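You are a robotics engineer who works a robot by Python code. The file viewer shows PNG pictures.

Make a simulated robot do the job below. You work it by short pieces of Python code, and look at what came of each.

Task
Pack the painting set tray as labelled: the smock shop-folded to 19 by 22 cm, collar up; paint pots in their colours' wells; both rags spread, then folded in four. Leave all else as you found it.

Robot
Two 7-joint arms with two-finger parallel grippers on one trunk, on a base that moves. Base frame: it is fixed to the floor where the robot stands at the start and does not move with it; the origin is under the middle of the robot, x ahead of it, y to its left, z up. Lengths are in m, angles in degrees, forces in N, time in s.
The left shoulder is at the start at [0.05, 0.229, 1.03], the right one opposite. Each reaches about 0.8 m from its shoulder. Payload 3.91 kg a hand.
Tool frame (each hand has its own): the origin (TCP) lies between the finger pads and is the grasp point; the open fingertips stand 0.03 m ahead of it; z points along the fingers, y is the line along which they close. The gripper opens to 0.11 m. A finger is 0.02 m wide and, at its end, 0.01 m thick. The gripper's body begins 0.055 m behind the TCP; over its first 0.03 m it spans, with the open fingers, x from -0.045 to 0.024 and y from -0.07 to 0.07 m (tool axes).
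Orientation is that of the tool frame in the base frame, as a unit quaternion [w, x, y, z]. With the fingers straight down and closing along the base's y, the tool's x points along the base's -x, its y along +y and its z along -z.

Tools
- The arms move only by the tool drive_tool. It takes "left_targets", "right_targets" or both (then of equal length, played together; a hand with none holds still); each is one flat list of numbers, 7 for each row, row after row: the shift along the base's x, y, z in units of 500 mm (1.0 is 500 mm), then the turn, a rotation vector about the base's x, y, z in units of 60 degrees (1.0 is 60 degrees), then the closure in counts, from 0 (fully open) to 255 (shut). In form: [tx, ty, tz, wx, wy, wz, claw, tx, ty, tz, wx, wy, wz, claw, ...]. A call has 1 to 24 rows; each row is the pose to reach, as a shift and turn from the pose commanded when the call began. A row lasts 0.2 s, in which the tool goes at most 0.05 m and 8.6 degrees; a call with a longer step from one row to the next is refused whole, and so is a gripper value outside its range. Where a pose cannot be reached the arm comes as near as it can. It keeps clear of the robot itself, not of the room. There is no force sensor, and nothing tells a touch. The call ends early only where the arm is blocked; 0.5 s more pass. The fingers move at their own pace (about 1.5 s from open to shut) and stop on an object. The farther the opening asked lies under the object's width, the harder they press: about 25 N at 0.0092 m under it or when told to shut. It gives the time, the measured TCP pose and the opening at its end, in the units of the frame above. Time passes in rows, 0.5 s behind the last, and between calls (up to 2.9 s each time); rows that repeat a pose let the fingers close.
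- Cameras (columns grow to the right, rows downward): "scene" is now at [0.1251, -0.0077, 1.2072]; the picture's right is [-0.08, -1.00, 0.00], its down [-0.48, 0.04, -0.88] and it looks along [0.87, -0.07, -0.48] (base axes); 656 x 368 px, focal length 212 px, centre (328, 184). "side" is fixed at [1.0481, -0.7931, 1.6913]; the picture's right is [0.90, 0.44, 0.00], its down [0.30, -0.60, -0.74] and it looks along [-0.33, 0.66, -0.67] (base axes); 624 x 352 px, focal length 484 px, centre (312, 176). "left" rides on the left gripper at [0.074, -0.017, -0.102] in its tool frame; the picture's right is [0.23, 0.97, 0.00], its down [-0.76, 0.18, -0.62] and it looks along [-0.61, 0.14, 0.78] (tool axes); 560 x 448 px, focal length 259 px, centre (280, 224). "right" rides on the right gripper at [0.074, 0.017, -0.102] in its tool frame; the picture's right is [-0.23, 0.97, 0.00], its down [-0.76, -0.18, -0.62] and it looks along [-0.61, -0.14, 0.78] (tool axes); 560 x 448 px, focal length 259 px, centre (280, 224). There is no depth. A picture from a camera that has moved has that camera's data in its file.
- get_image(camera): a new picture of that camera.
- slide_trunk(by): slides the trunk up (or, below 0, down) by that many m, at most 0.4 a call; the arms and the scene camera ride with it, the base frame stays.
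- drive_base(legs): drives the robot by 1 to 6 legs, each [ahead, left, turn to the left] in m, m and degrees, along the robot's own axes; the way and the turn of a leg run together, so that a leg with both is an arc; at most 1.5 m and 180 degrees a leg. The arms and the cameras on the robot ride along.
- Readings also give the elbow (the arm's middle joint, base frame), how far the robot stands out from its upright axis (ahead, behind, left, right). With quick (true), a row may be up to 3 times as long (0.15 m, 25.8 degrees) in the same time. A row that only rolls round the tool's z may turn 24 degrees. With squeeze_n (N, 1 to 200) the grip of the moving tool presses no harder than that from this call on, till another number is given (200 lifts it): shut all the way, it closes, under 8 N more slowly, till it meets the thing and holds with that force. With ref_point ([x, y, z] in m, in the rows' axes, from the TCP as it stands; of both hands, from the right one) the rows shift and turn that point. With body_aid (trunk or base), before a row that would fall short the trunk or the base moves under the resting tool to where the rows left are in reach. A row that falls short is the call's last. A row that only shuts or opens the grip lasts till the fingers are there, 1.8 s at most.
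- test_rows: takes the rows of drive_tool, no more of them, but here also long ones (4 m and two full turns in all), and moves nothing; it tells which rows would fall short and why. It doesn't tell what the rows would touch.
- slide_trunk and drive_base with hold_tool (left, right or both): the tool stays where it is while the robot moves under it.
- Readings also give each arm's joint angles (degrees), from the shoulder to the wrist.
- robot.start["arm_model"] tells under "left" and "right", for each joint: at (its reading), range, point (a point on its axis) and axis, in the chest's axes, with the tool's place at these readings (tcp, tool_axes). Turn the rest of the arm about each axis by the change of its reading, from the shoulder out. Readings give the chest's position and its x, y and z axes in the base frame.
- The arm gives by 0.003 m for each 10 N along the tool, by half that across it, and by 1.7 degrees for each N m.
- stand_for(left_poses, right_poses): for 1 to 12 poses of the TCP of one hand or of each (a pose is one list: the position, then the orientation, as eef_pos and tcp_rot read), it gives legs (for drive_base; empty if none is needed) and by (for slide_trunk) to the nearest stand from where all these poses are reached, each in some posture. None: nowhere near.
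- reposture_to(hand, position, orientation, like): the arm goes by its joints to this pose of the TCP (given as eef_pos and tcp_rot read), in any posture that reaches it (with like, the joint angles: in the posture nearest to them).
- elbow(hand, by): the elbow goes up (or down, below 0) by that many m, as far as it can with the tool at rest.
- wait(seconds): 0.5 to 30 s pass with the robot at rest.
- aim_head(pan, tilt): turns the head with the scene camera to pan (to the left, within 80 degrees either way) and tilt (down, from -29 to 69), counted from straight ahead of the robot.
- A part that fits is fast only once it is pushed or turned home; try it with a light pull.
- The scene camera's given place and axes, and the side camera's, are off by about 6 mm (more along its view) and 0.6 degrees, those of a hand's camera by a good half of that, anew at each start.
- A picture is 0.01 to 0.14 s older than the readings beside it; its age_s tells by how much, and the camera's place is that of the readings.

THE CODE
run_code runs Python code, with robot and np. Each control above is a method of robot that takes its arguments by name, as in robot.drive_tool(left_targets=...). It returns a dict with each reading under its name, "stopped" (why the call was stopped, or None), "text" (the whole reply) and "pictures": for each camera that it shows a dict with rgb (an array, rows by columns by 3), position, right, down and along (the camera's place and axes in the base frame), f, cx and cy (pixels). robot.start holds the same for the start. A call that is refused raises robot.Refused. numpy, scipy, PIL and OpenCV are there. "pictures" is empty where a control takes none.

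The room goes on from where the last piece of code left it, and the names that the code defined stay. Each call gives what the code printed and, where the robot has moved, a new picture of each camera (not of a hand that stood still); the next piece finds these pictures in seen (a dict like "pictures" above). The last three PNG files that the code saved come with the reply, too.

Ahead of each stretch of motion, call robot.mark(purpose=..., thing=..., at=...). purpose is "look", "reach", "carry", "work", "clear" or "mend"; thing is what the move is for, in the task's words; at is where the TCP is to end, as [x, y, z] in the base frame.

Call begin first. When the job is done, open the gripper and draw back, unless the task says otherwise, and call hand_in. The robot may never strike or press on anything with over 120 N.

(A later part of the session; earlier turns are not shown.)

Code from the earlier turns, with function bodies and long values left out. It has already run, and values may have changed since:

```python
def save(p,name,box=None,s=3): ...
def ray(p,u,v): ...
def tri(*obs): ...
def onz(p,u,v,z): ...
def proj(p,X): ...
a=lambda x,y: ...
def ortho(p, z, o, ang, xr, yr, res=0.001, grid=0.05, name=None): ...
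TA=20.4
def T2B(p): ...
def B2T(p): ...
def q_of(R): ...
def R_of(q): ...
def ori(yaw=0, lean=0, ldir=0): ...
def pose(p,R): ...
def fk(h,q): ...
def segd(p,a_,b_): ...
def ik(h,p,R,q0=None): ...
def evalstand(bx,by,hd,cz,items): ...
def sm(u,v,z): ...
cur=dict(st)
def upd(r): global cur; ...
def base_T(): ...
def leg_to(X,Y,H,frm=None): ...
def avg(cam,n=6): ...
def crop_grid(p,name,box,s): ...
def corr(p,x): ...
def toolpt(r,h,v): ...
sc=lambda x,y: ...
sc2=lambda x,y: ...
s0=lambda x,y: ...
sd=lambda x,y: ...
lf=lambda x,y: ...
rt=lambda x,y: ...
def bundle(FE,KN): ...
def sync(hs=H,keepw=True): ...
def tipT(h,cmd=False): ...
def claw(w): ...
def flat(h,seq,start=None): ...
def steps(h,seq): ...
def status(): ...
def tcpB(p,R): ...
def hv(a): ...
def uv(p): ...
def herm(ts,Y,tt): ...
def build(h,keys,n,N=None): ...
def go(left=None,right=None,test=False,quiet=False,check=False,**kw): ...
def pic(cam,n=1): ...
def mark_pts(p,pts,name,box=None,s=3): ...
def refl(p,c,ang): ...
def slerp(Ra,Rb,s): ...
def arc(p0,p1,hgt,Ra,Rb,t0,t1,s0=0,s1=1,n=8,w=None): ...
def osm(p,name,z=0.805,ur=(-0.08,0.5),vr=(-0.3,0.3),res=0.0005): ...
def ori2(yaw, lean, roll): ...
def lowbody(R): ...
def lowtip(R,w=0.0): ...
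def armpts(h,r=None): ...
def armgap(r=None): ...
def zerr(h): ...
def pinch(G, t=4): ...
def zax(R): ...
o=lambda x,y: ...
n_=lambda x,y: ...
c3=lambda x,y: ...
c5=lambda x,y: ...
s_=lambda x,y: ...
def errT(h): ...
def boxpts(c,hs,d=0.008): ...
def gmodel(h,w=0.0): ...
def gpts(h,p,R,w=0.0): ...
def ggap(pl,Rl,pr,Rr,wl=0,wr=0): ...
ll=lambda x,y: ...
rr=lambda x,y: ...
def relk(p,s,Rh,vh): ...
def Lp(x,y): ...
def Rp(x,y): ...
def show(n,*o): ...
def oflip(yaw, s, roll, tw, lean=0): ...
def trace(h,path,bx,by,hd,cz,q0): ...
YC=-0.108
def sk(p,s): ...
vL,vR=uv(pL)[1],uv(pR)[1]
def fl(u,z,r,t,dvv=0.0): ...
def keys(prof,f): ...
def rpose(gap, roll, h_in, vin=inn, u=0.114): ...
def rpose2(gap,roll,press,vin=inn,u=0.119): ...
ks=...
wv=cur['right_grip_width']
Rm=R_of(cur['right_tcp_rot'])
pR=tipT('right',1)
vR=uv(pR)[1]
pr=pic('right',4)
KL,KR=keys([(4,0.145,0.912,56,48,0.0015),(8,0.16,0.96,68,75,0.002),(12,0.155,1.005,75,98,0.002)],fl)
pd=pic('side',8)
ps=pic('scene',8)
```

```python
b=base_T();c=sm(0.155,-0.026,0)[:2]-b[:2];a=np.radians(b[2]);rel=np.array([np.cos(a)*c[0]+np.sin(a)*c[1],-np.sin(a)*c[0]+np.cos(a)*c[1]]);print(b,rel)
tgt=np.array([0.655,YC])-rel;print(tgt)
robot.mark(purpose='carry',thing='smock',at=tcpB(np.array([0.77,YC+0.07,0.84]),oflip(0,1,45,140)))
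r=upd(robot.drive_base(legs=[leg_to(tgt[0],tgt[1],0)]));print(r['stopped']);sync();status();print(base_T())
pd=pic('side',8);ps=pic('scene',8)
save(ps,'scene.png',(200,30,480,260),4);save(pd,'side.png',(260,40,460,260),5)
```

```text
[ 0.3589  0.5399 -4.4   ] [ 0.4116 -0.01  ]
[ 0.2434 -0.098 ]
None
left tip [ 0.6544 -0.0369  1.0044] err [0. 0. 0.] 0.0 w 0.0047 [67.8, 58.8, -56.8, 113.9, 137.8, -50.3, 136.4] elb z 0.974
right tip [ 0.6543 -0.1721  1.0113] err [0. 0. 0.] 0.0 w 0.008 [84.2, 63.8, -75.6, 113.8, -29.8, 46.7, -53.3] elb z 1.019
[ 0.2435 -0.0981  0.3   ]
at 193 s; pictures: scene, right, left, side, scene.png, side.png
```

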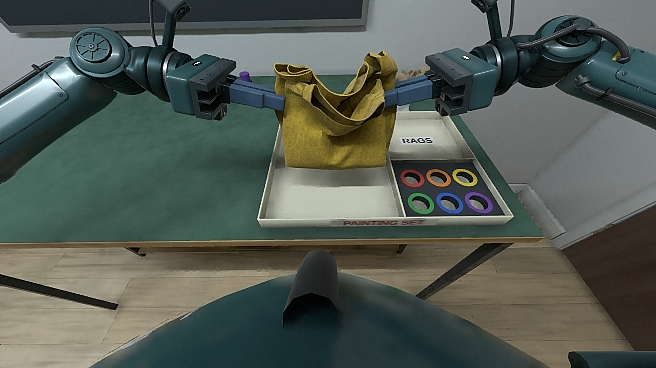

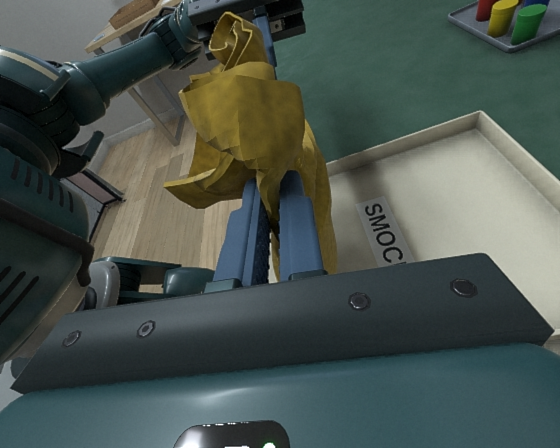

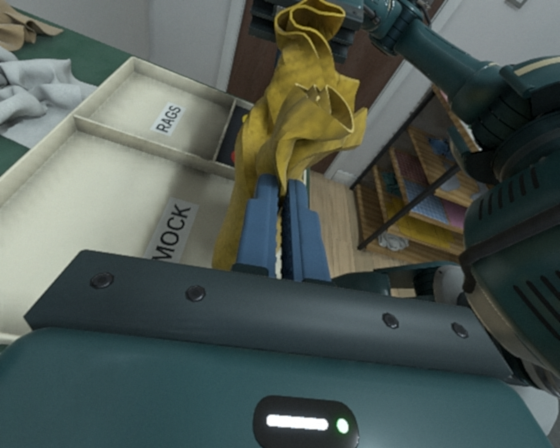

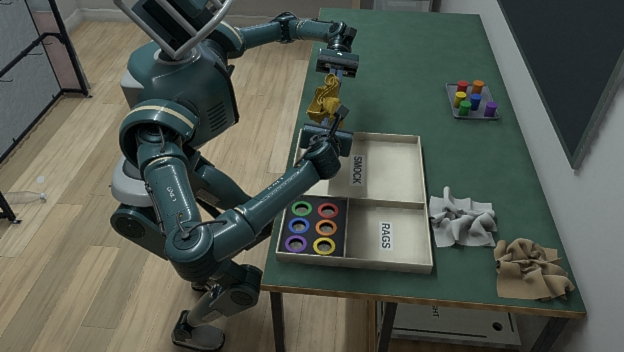

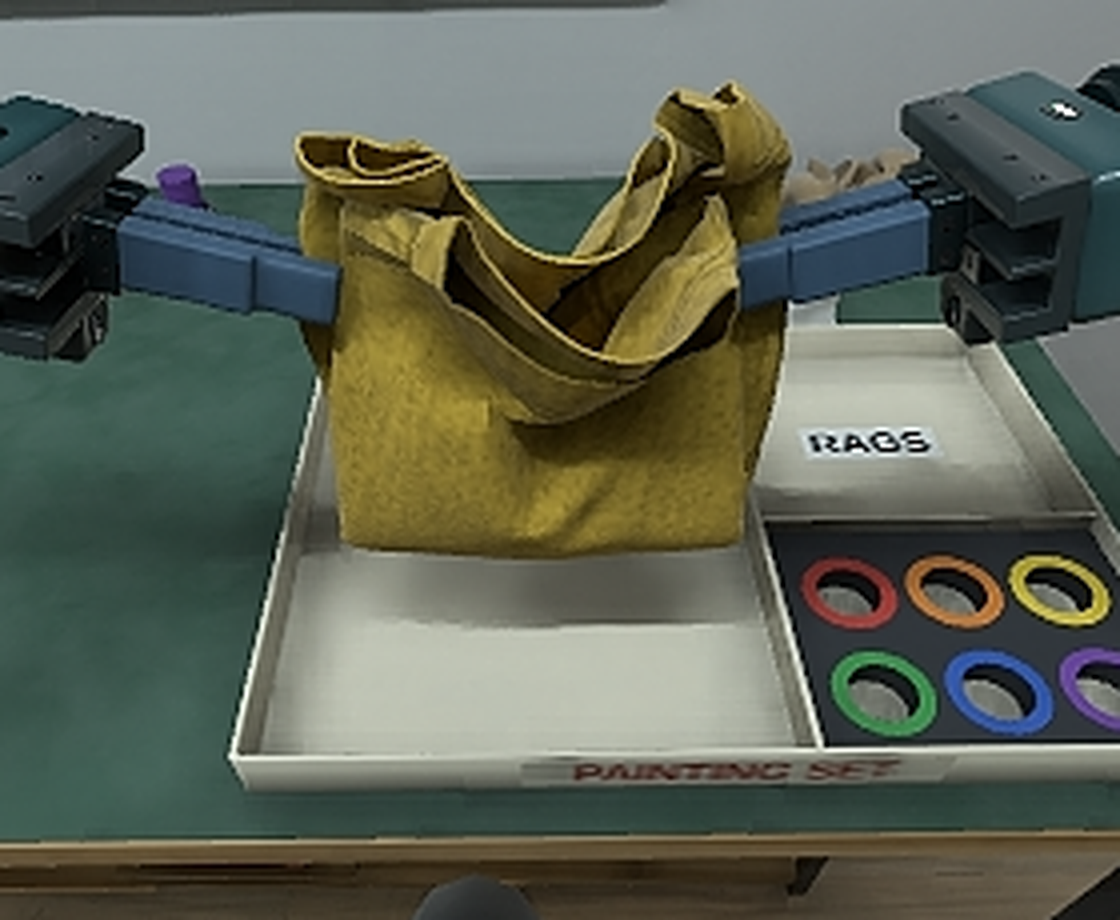

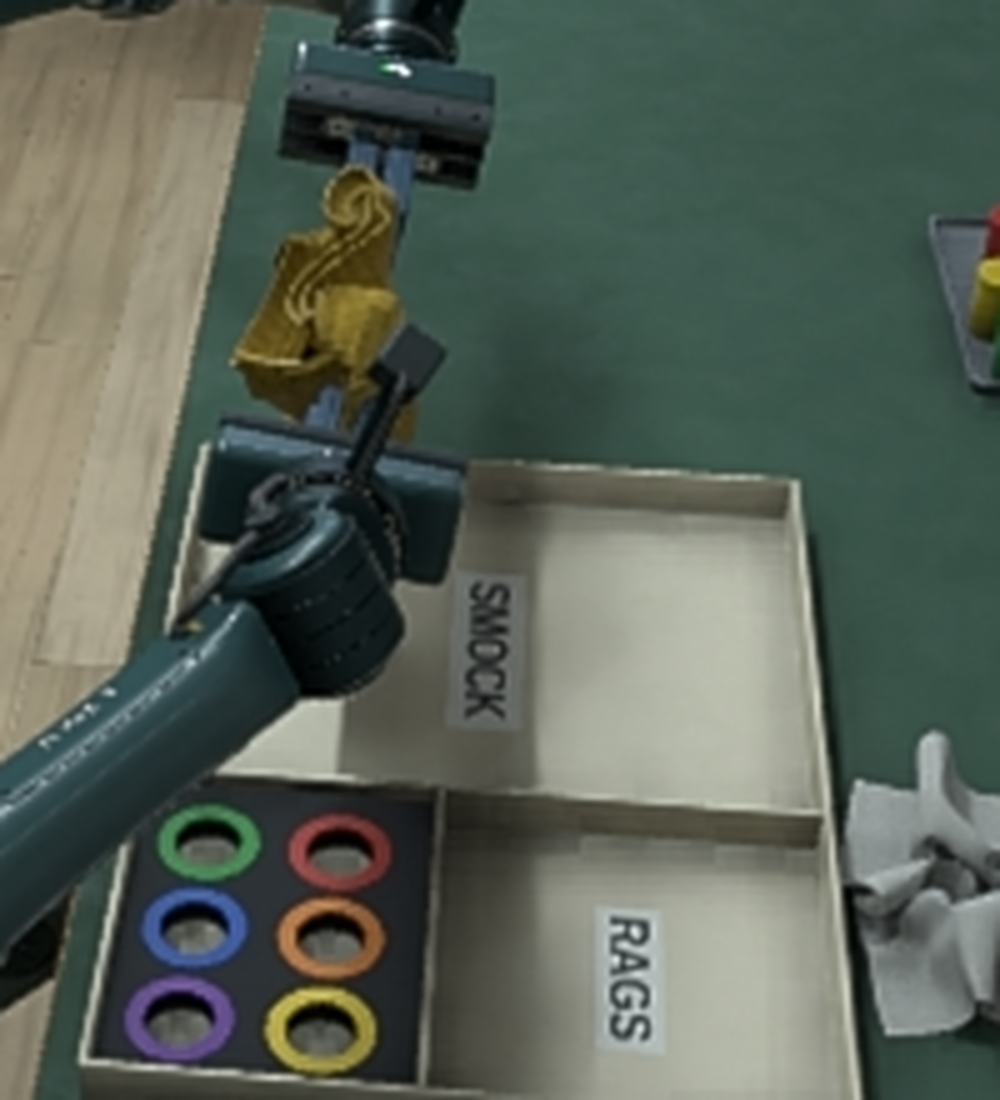

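```python
pl=pic('left',4);pr=pic('right',4)
ortho(ps,0.829,(0,0),TA,(0.5,0.98),(-0.48,0.1),0.0006,0.05,'os.png');ortho(pd,0.829,(0,0),TA,(0.5,0.98),(-0.48,0.1),0.0006,0.05,'od.png')
for (x,y) in ((342,543),(742,543)):
    o,d=ray(ps,200+x/4-0.375,30+y/4-0.375);oT=B2T(o);dT=B2T(d)
    for X in (0.645,0.655,0.665): print(np.round(oT+dT*(X-oT[0])/dT[0],3))
print('left cam divider corner',B2T(onz(pl,75,117,0.829)),'far right',B2T(onz(pl,132,57,0.829)),'right cam far left corner',B2T(onz(pr,479,111,0.829)))
```

```text
[ 0.645 -0.015  0.883]
[ 0.655 -0.012  0.873]
[ 0.665 -0.009  0.863]
[ 0.645 -0.205  0.88 ]
[ 0.655 -0.209  0.87 ]
[ 0.665 -0.213  0.86 ]
left cam divider corner [ 0.8962 -0.2281  0.829 ] far right [ 0.9035 -0.4197  0.829 ] right cam far left corner [0.9045 0.0372 0.829 ]
at 193 s; pictures: os.png, od.png
```

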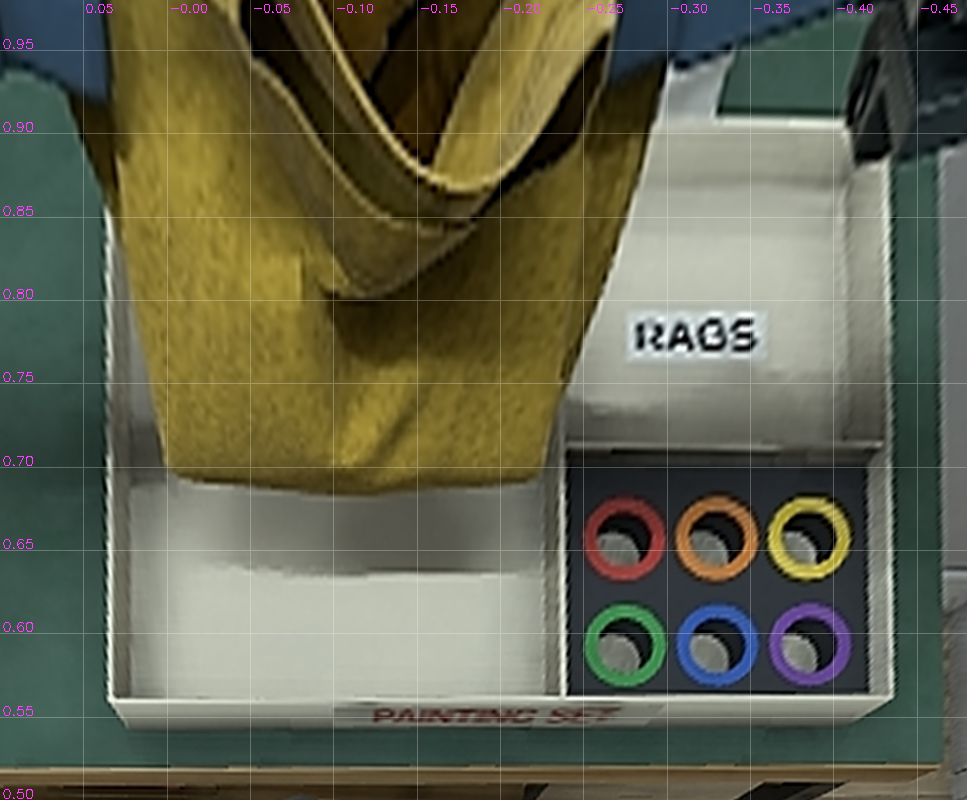

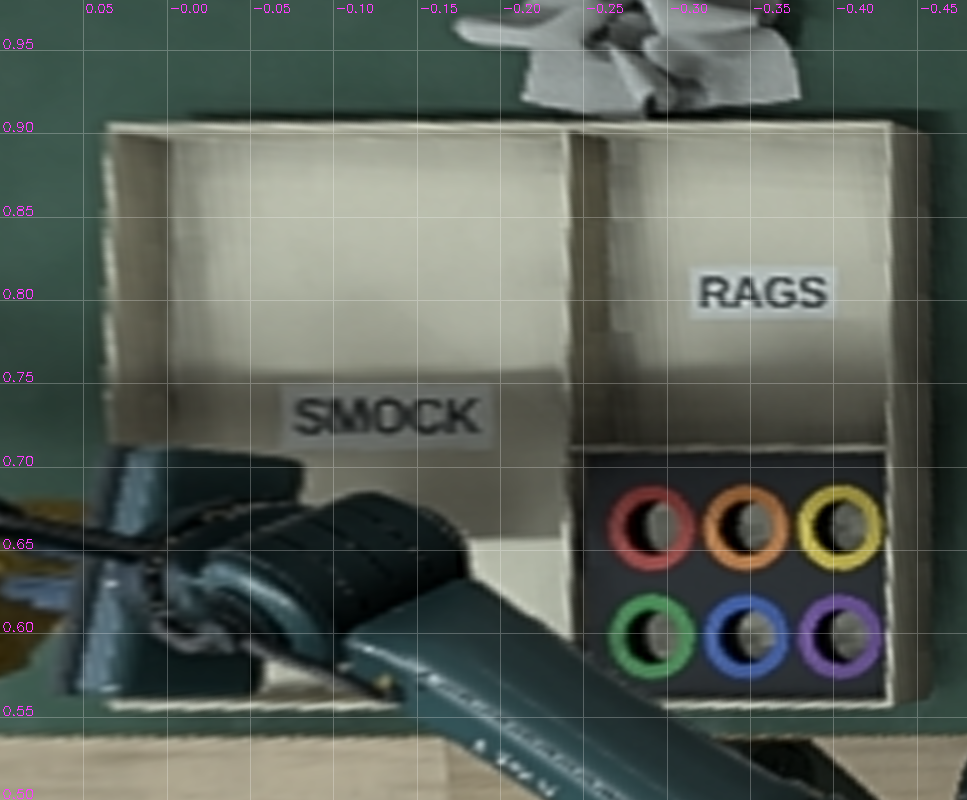

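```python
yc=-0.0975
def fl2(x,z,r,t,half):
    return (np.array([x,yc+half,z]),oflip(0,1,r,t)),(np.array([x,yc-half,z+0.005]),oflip(0,-1,r,t+ (t-98)*0.25))
prof=[(3,0.652,0.962,75,104,0.068),(5,0.668,0.938,73,112,0.068),(8,0.712,0.908,65,124,0.069),(11,0.746,0.872,54,134,0.071),(14,0.764,0.842,43,141,0.074)]
KL,KR=keys(prof,fl2)
for k in (KL[-1],KR[-1],KL[-2],KR[-2]): print('low body',k[1][2]+lowbody(k[2]))
print(go(KL,KR,test=True))
```

```text
low body 0.8477504092913856
low body 0.8525852962618647
low body 0.8564343010116394
low body 0.8598245312950835
rows 14 every row is in reach
True
at 193 s; pictures: scene, side
```

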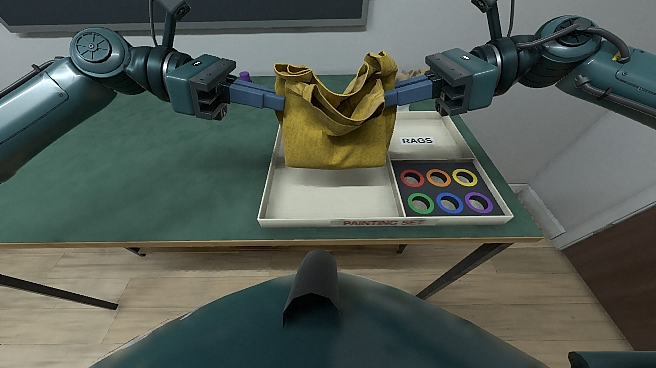

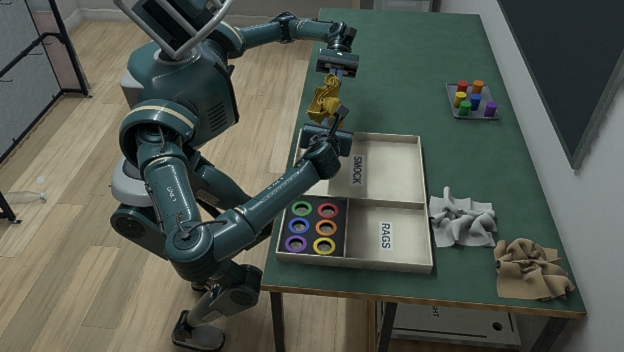

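```python
def fl2(x,z,r,t,half):
    return (np.array([x,yc+half,z]),oflip(0,1,r,t)),(np.array([x,yc-half,z+0.005]),oflip(0,-1,r,t+ (t-98)*0.15))
for tend in (156,151,146,141):
    prof=[(3,0.632,0.965,75,104,0.068),(5,0.642,0.937,73,112,0.068),(8,0.70,0.912,65,126,0.069),(11,0.747,0.876,54,(126+tend)/2+1,0.071),(14,0.770,0.842,43,tend,0.074)]
    KL,KR=keys(prof,fl2)
    if go(KL,KR,test=True): break
print(tend,[k[1][2]+lowbody(k[2]) for k in (KL[-1],KR[-1],KL[-2],KR[-2])])
robot.mark(purpose='carry',thing='smock',at=tcpB(KL[-1][1],KL[-1][2]))
go(KL,KR,check=True)
pd=pic('side',8);ps=pic('scene',8)
save(ps,'scene.png',(240,90,430,240),6);save(pd,'side.png',(290,110,440,220),7)
```

```text
rows 14 every row is in reach
156 [np.float64(0.8480697918008175), np.float64(0.8550189597770776), np.float64(0.8589221332111785), np.float64(0.8636563953181557)]
rows 14
left tip [ 0.7704 -0.0243  0.8423] err [ 0.0005 -0.0009  0.0004] 0.1 w 0.0045 [108.7, 35.8, -124.2, 84.9, 152.5, -47.3, 172.6] elb z 1.1028
right tip [ 0.7701 -0.1714  0.8472] err [0.0001 0.0001 0.0002] 0.2 w 0.008 [98.9, 39.6, -107.6, 85.0, -43.5, 52.8, 11.6] elb z 1.0629
at 198 s; pictures: scene, right, left, side, scene.png, side.png
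```

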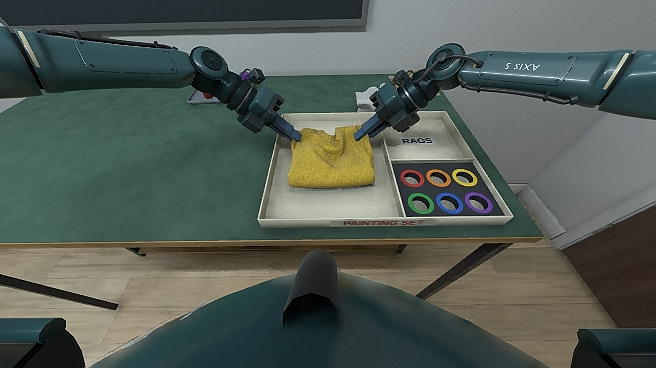

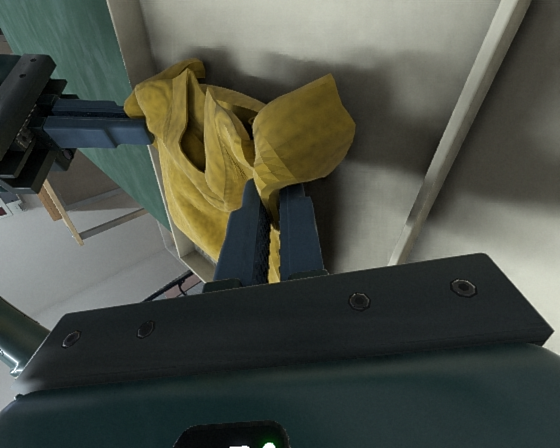

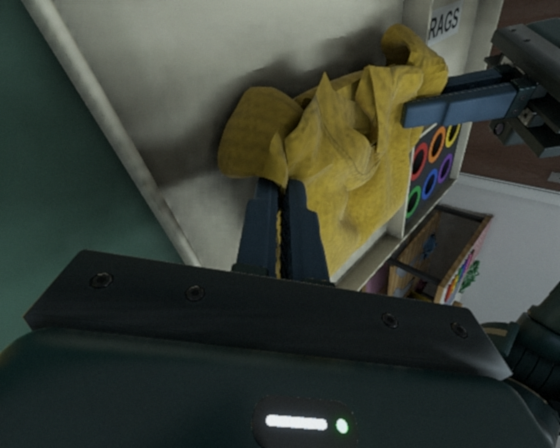

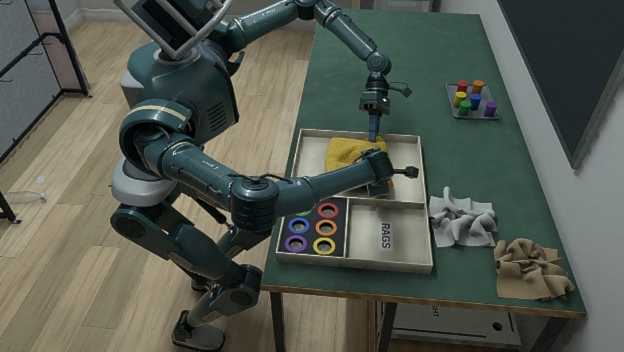

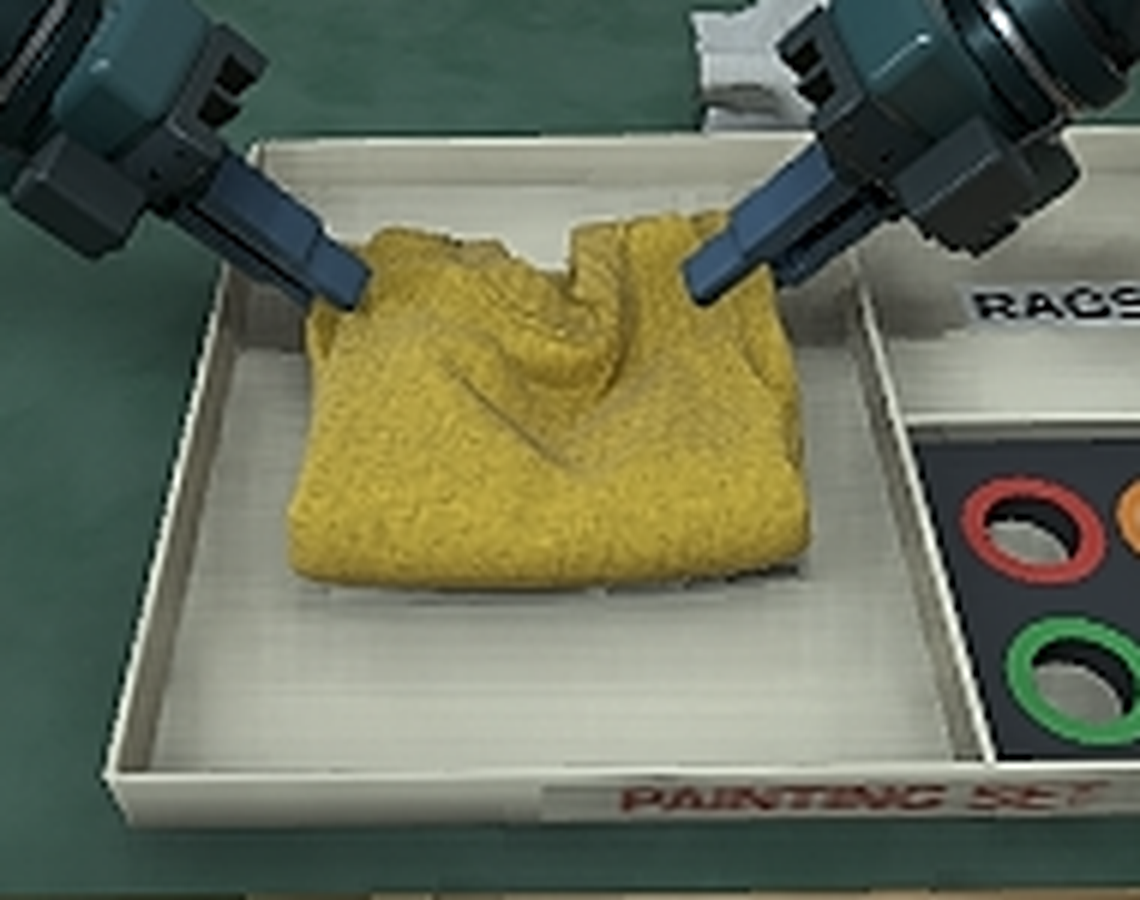

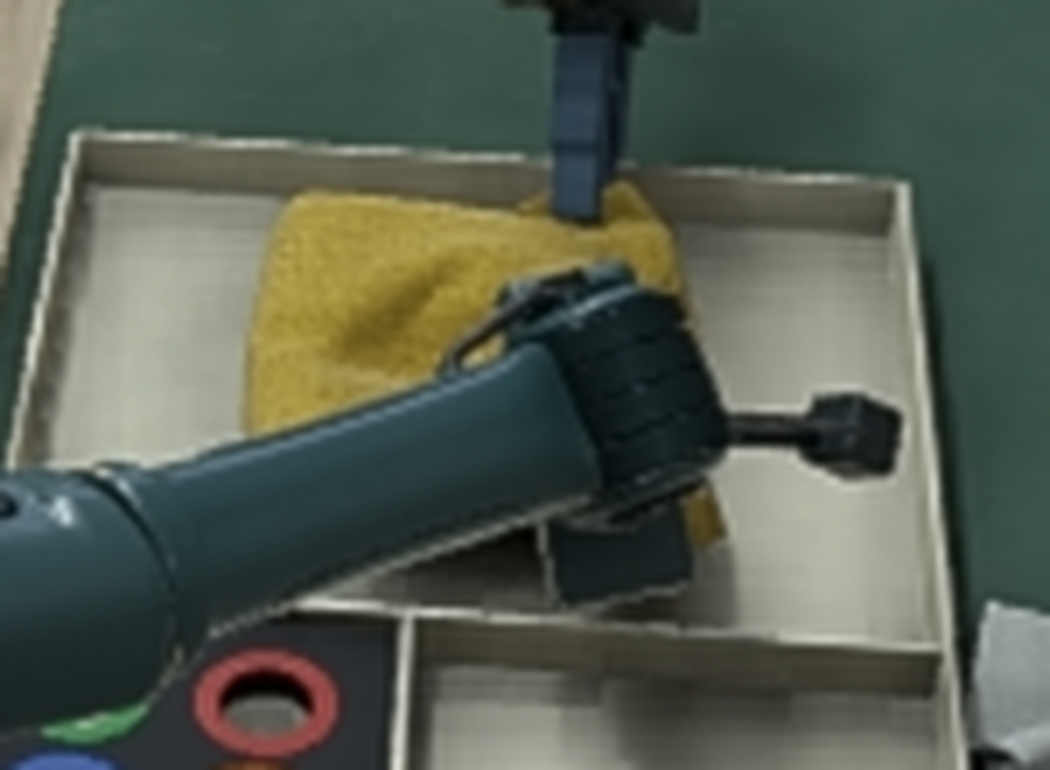

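```python
pl=pic('left',6);pr=pic('right',6)
save(pl,'left.png',(200,10,470,290),4);save(pr,'right.png',(105,40,375,290),4)
ortho(ps,0.83,(0,0),TA,(0.58,0.92),(-0.26,0.06),0.0004,0.05,'os.png')
```

```text
at 203 s; pictures: left.png, right.png, os.png
```

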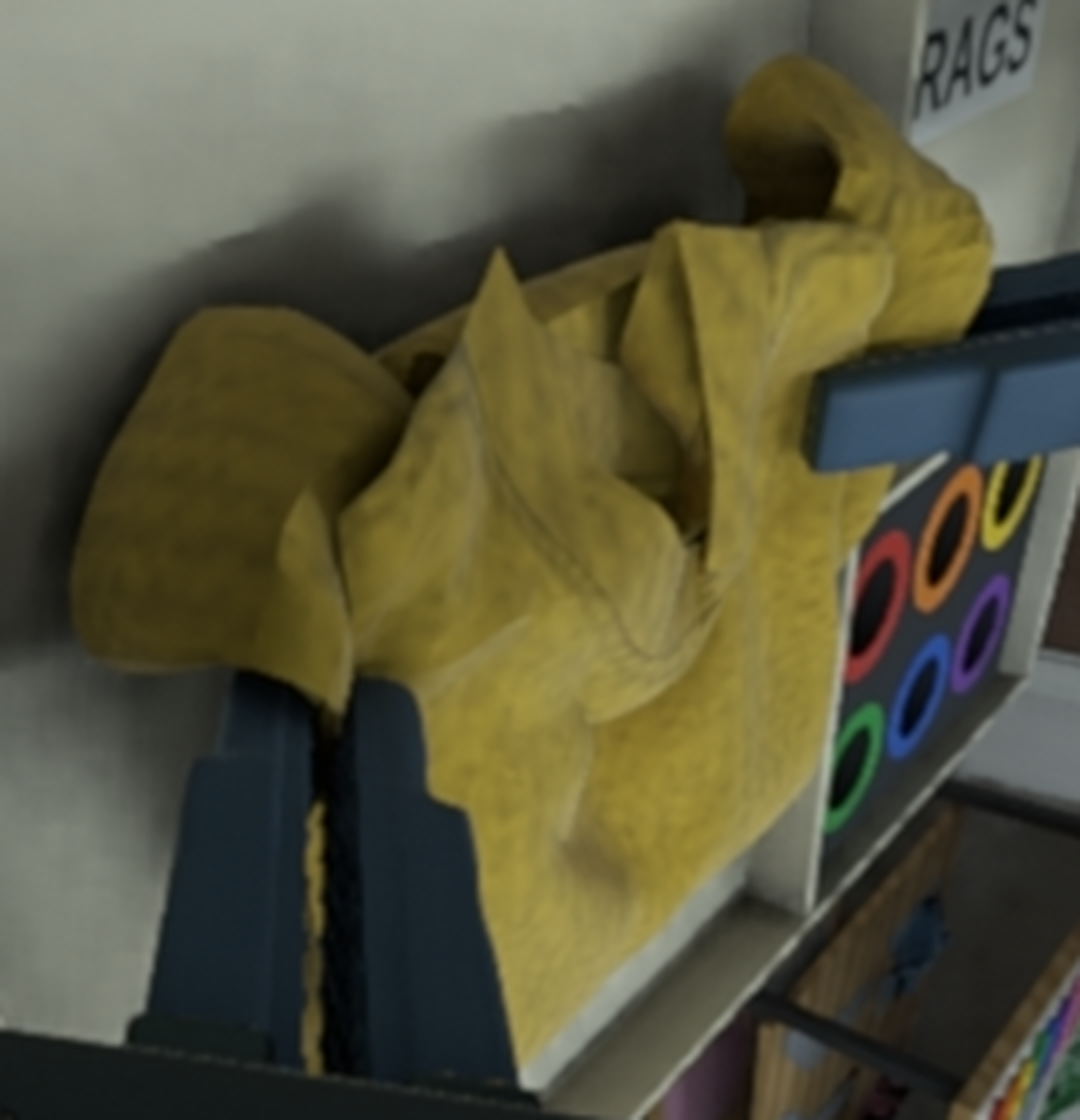

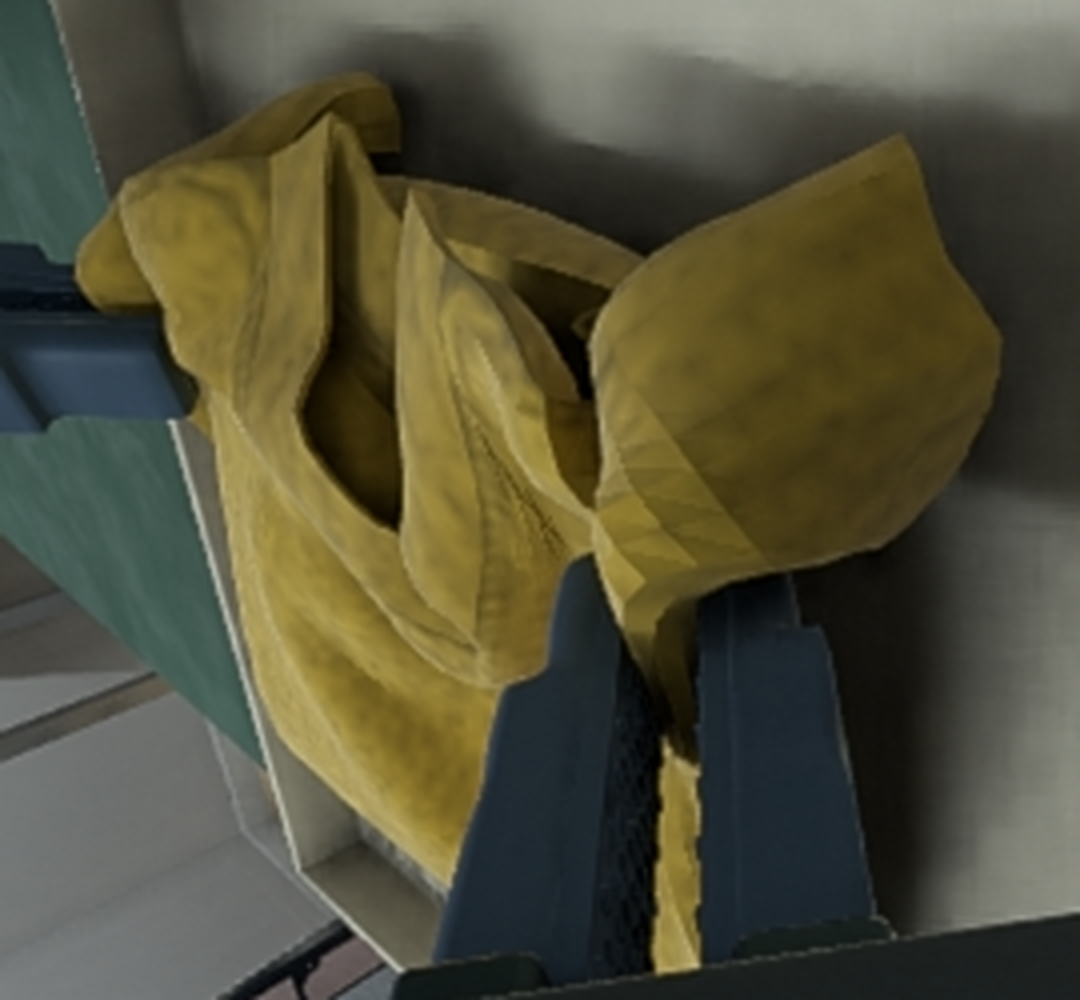

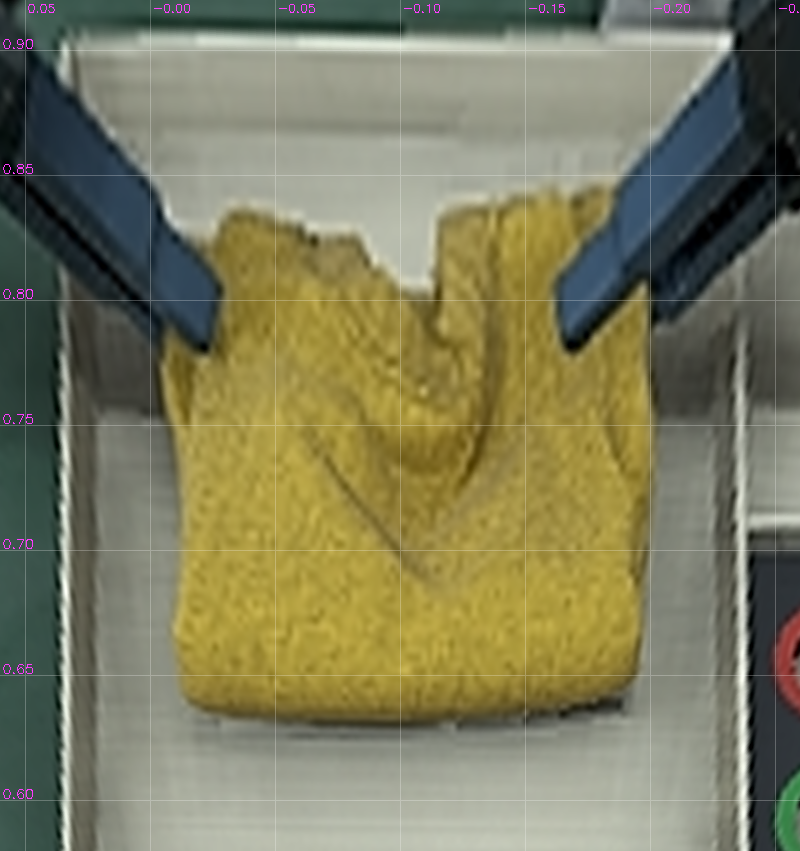

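```python
a=np.array([0.773,yc+0.086,0.838]);b_=np.array([0.773,yc-0.086,0.843])
Ra=oflip(0,1,43,156);Rb_=oflip(0,-1,43,174)
robot.mark(purpose='work',thing='smock',at=tcpB(a,Ra))
go([(5,a,Ra,0.0)],[(5,b_,Rb_,0.0)],check=True)
ps=pic('scene',8);pl=pic('left',4);pr=pic('right',4)
ortho(ps,0.83,(0,0),TA,(0.58,0.92),(-0.26,0.06),0.0004,0.05,'os.png');save(pl,'left.png',(200,10,470,290),3);save(pr,'right.png',(105,40,375,290),3)
```

```text
rows 5
left tip [ 0.7729 -0.0141  0.8383] err [ 0.     -0.0025  0.0002] 0.3 w 0.0045 [106.6, 37.5, -121.8, 83.9, 150.4, -49.1, 172.5] elb z 1.0921
right tip [ 0.7723 -0.1809  0.8435] err [-0.0007  0.0024  0.0004] 0.5 w 0.0083 [99.3, 40.2, -108.9, 84.2, -41.8, 53.2, 18.3] elb z 1.0631
at 204 s; pictures: scene, right, left, side, os.png, left.png, right.png
```

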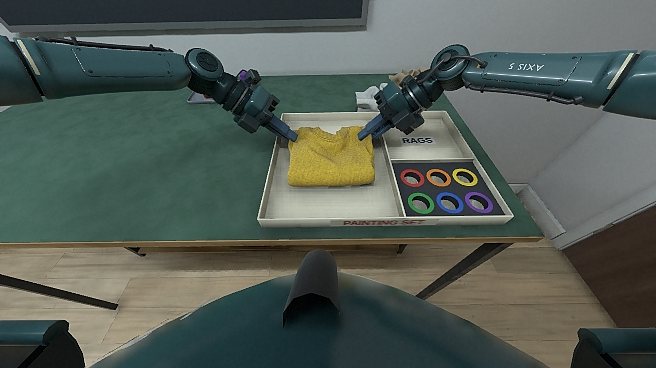

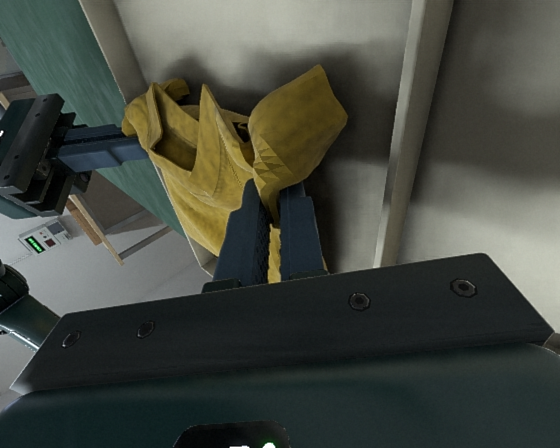

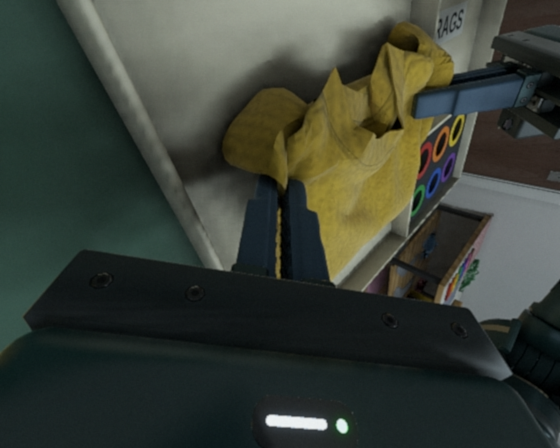

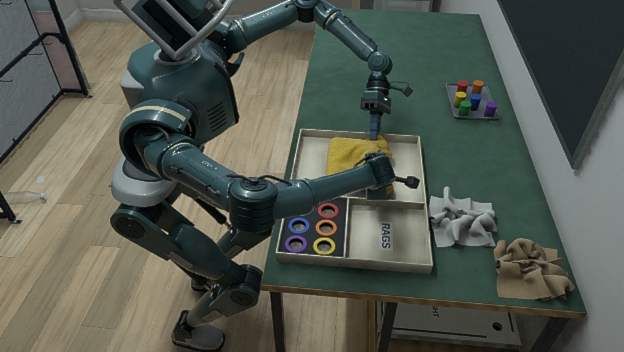

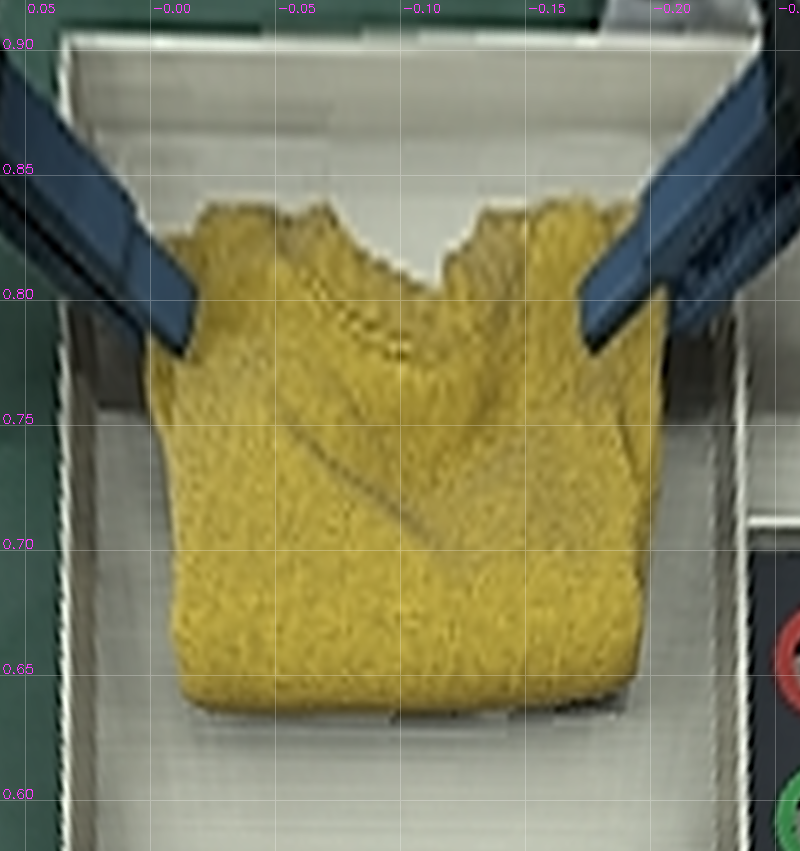

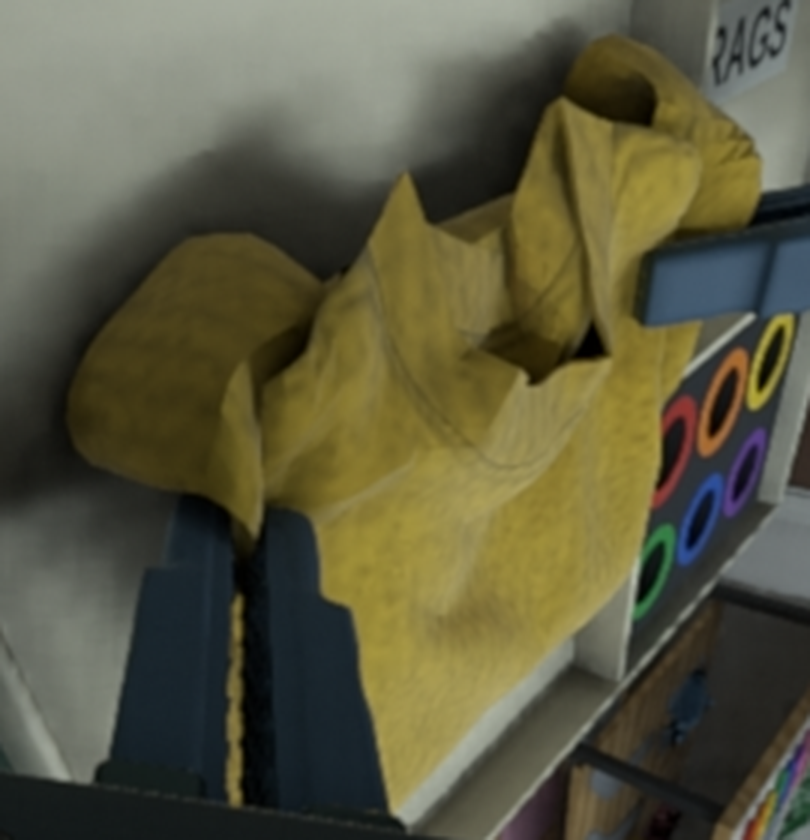

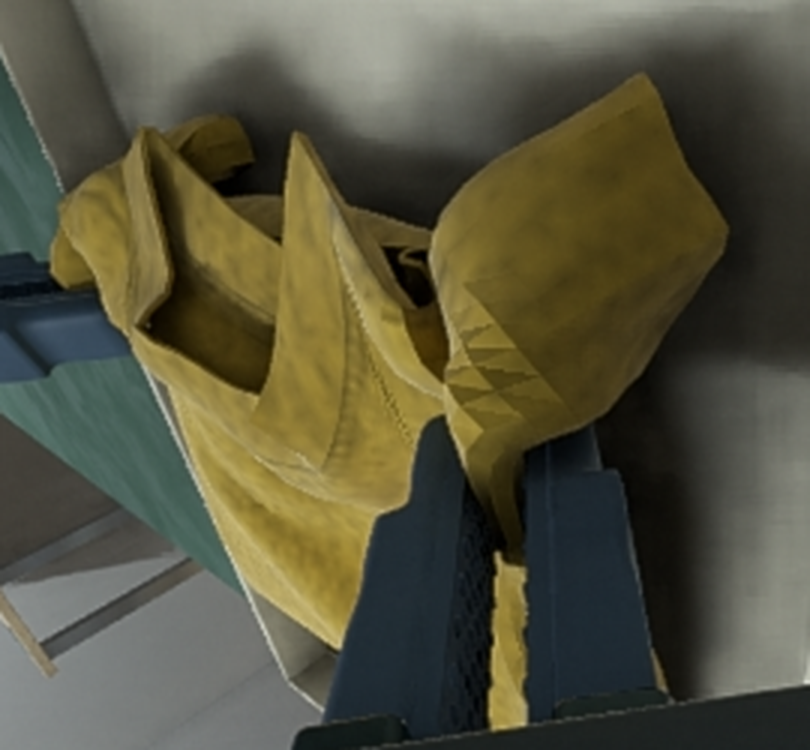

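```python
def outk(p,R,s,tw):
    z=B2T(R.apply([0,0,1]))
    return [(1,p+np.array([0.003,-s*0.001,-0.002]),R,0.004),(3,p+np.array([0.005,0,-0.003]),R,0.022),(6,p+np.array([0.005,0,0])-z*0.036,R,0.024),(9,p+np.array([0.0,s*0.05,0.085]),oflip(0,s,36,tw),0.03)]
KL=outk(a,Ra,1,140);KR=outk(b_,Rb_,-1,160)
robot.mark(purpose='clear',thing='smock',at=tcpB(KL[-1][1],KL[-1][2]))
go(KL,KR,check=True)
ps=pic('scene',8);pl=pic('left',4);pr=pic('right',4);pd=pic('side',8)
ortho(ps,0.825,(0,0),TA,(0.58,0.92),(-0.26,0.06),0.0004,0.05,'os.png');save(pl,'left.png',(200,40,500,320),3);save(pr,'right.png',(75,60,375,320),3)
```

```text
rows 9
left tip [0.7738 0.0382 0.923 ] err [ 0.0008 -0.0003  0.    ] 0.4 w 0.0302 [117.6, 40.8, -120.6, 82.1, 145.0, -63.9, 164.5] elb z 1.1352
right tip [ 0.7728 -0.2336  0.928 ] err [-0.0003 -0.0002 -0.0001] 0.4 w 0.03 [109.4, 43.5, -106.2, 82.5, -45.6, 68.5, 11.0] elb z 1.104
at 207 s; pictures: scene, right, left, side, os.png, left.png, right.png
```

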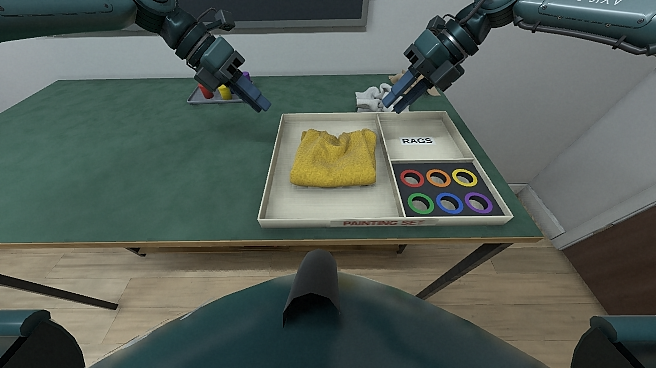

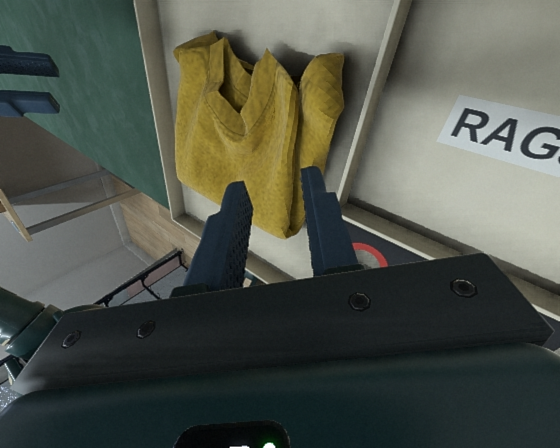

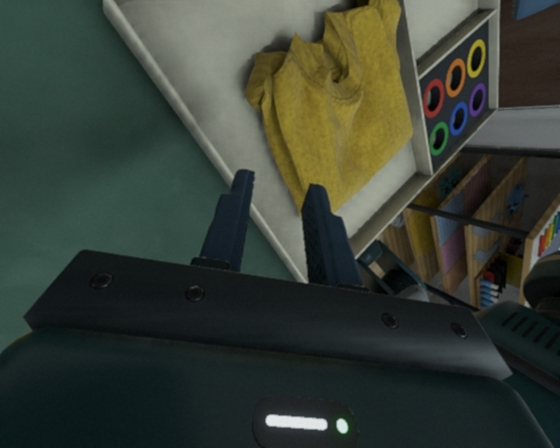

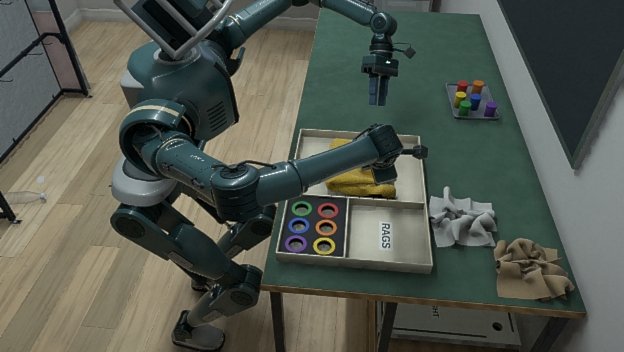

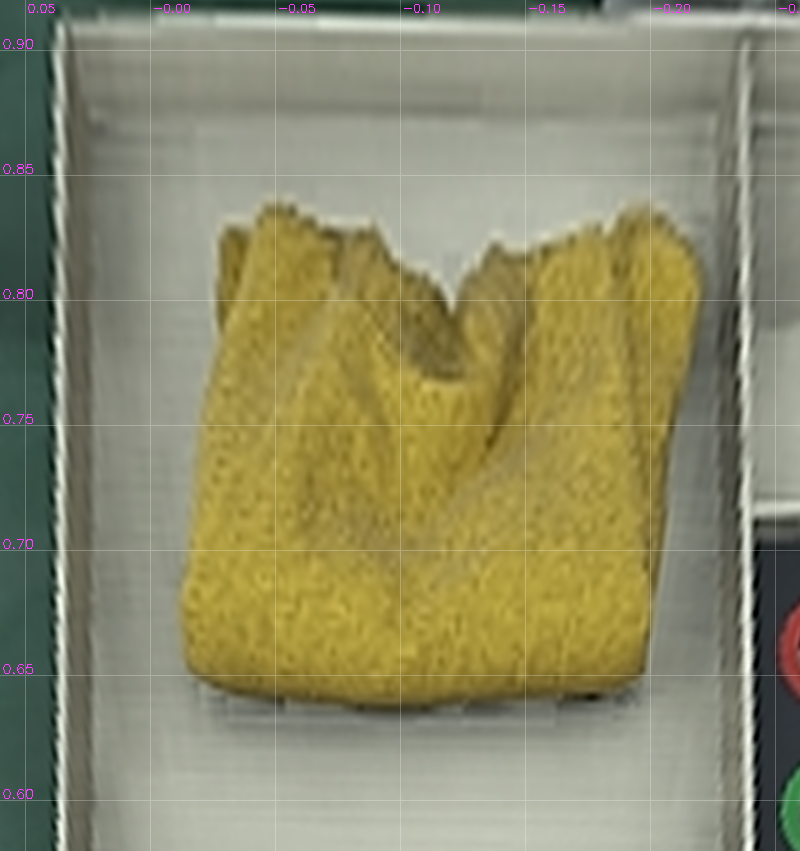

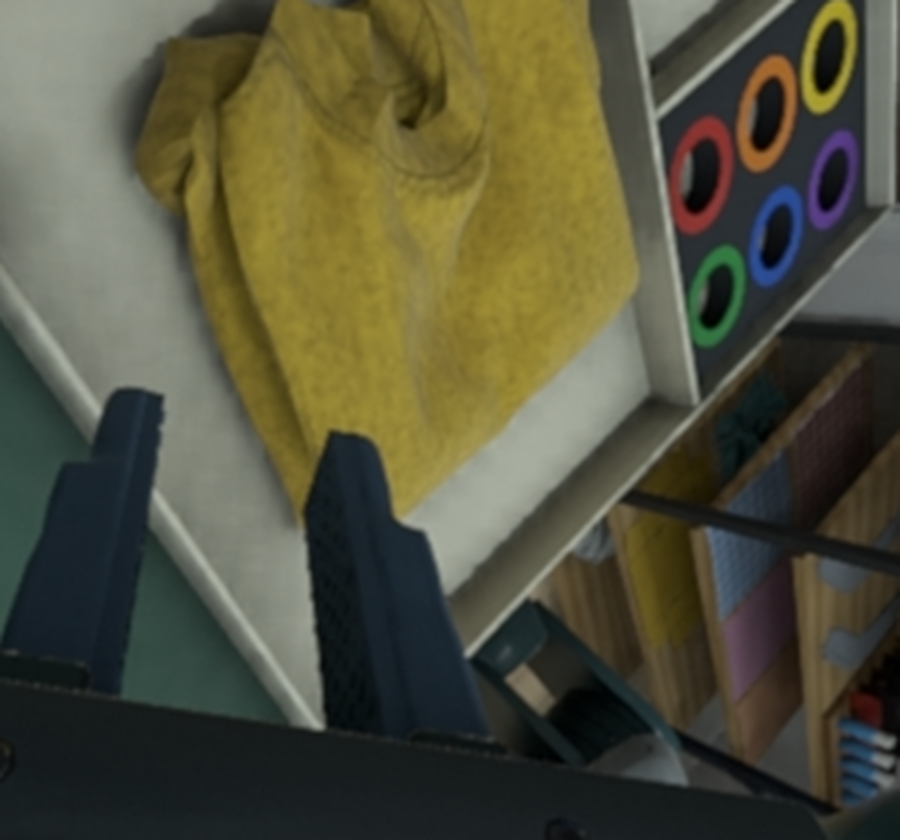

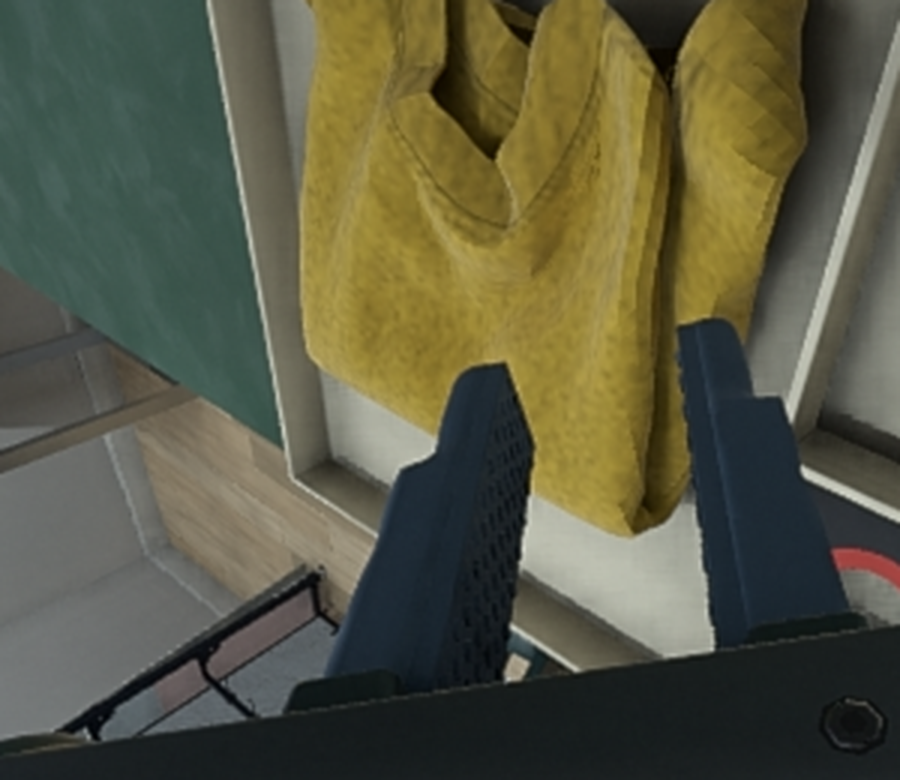

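```python
pl=pic('left',6);pr=pic('right',6);ps=pic('scene',12)
save(pl,'left.png',(230,0,430,160),5);save(pr,'right.png',(160,15,360,175),5);save(ps,'scene.png',(280,115,390,200),10)
```

```text
at 207 s; pictures: left.png, right.png, scene.png
```

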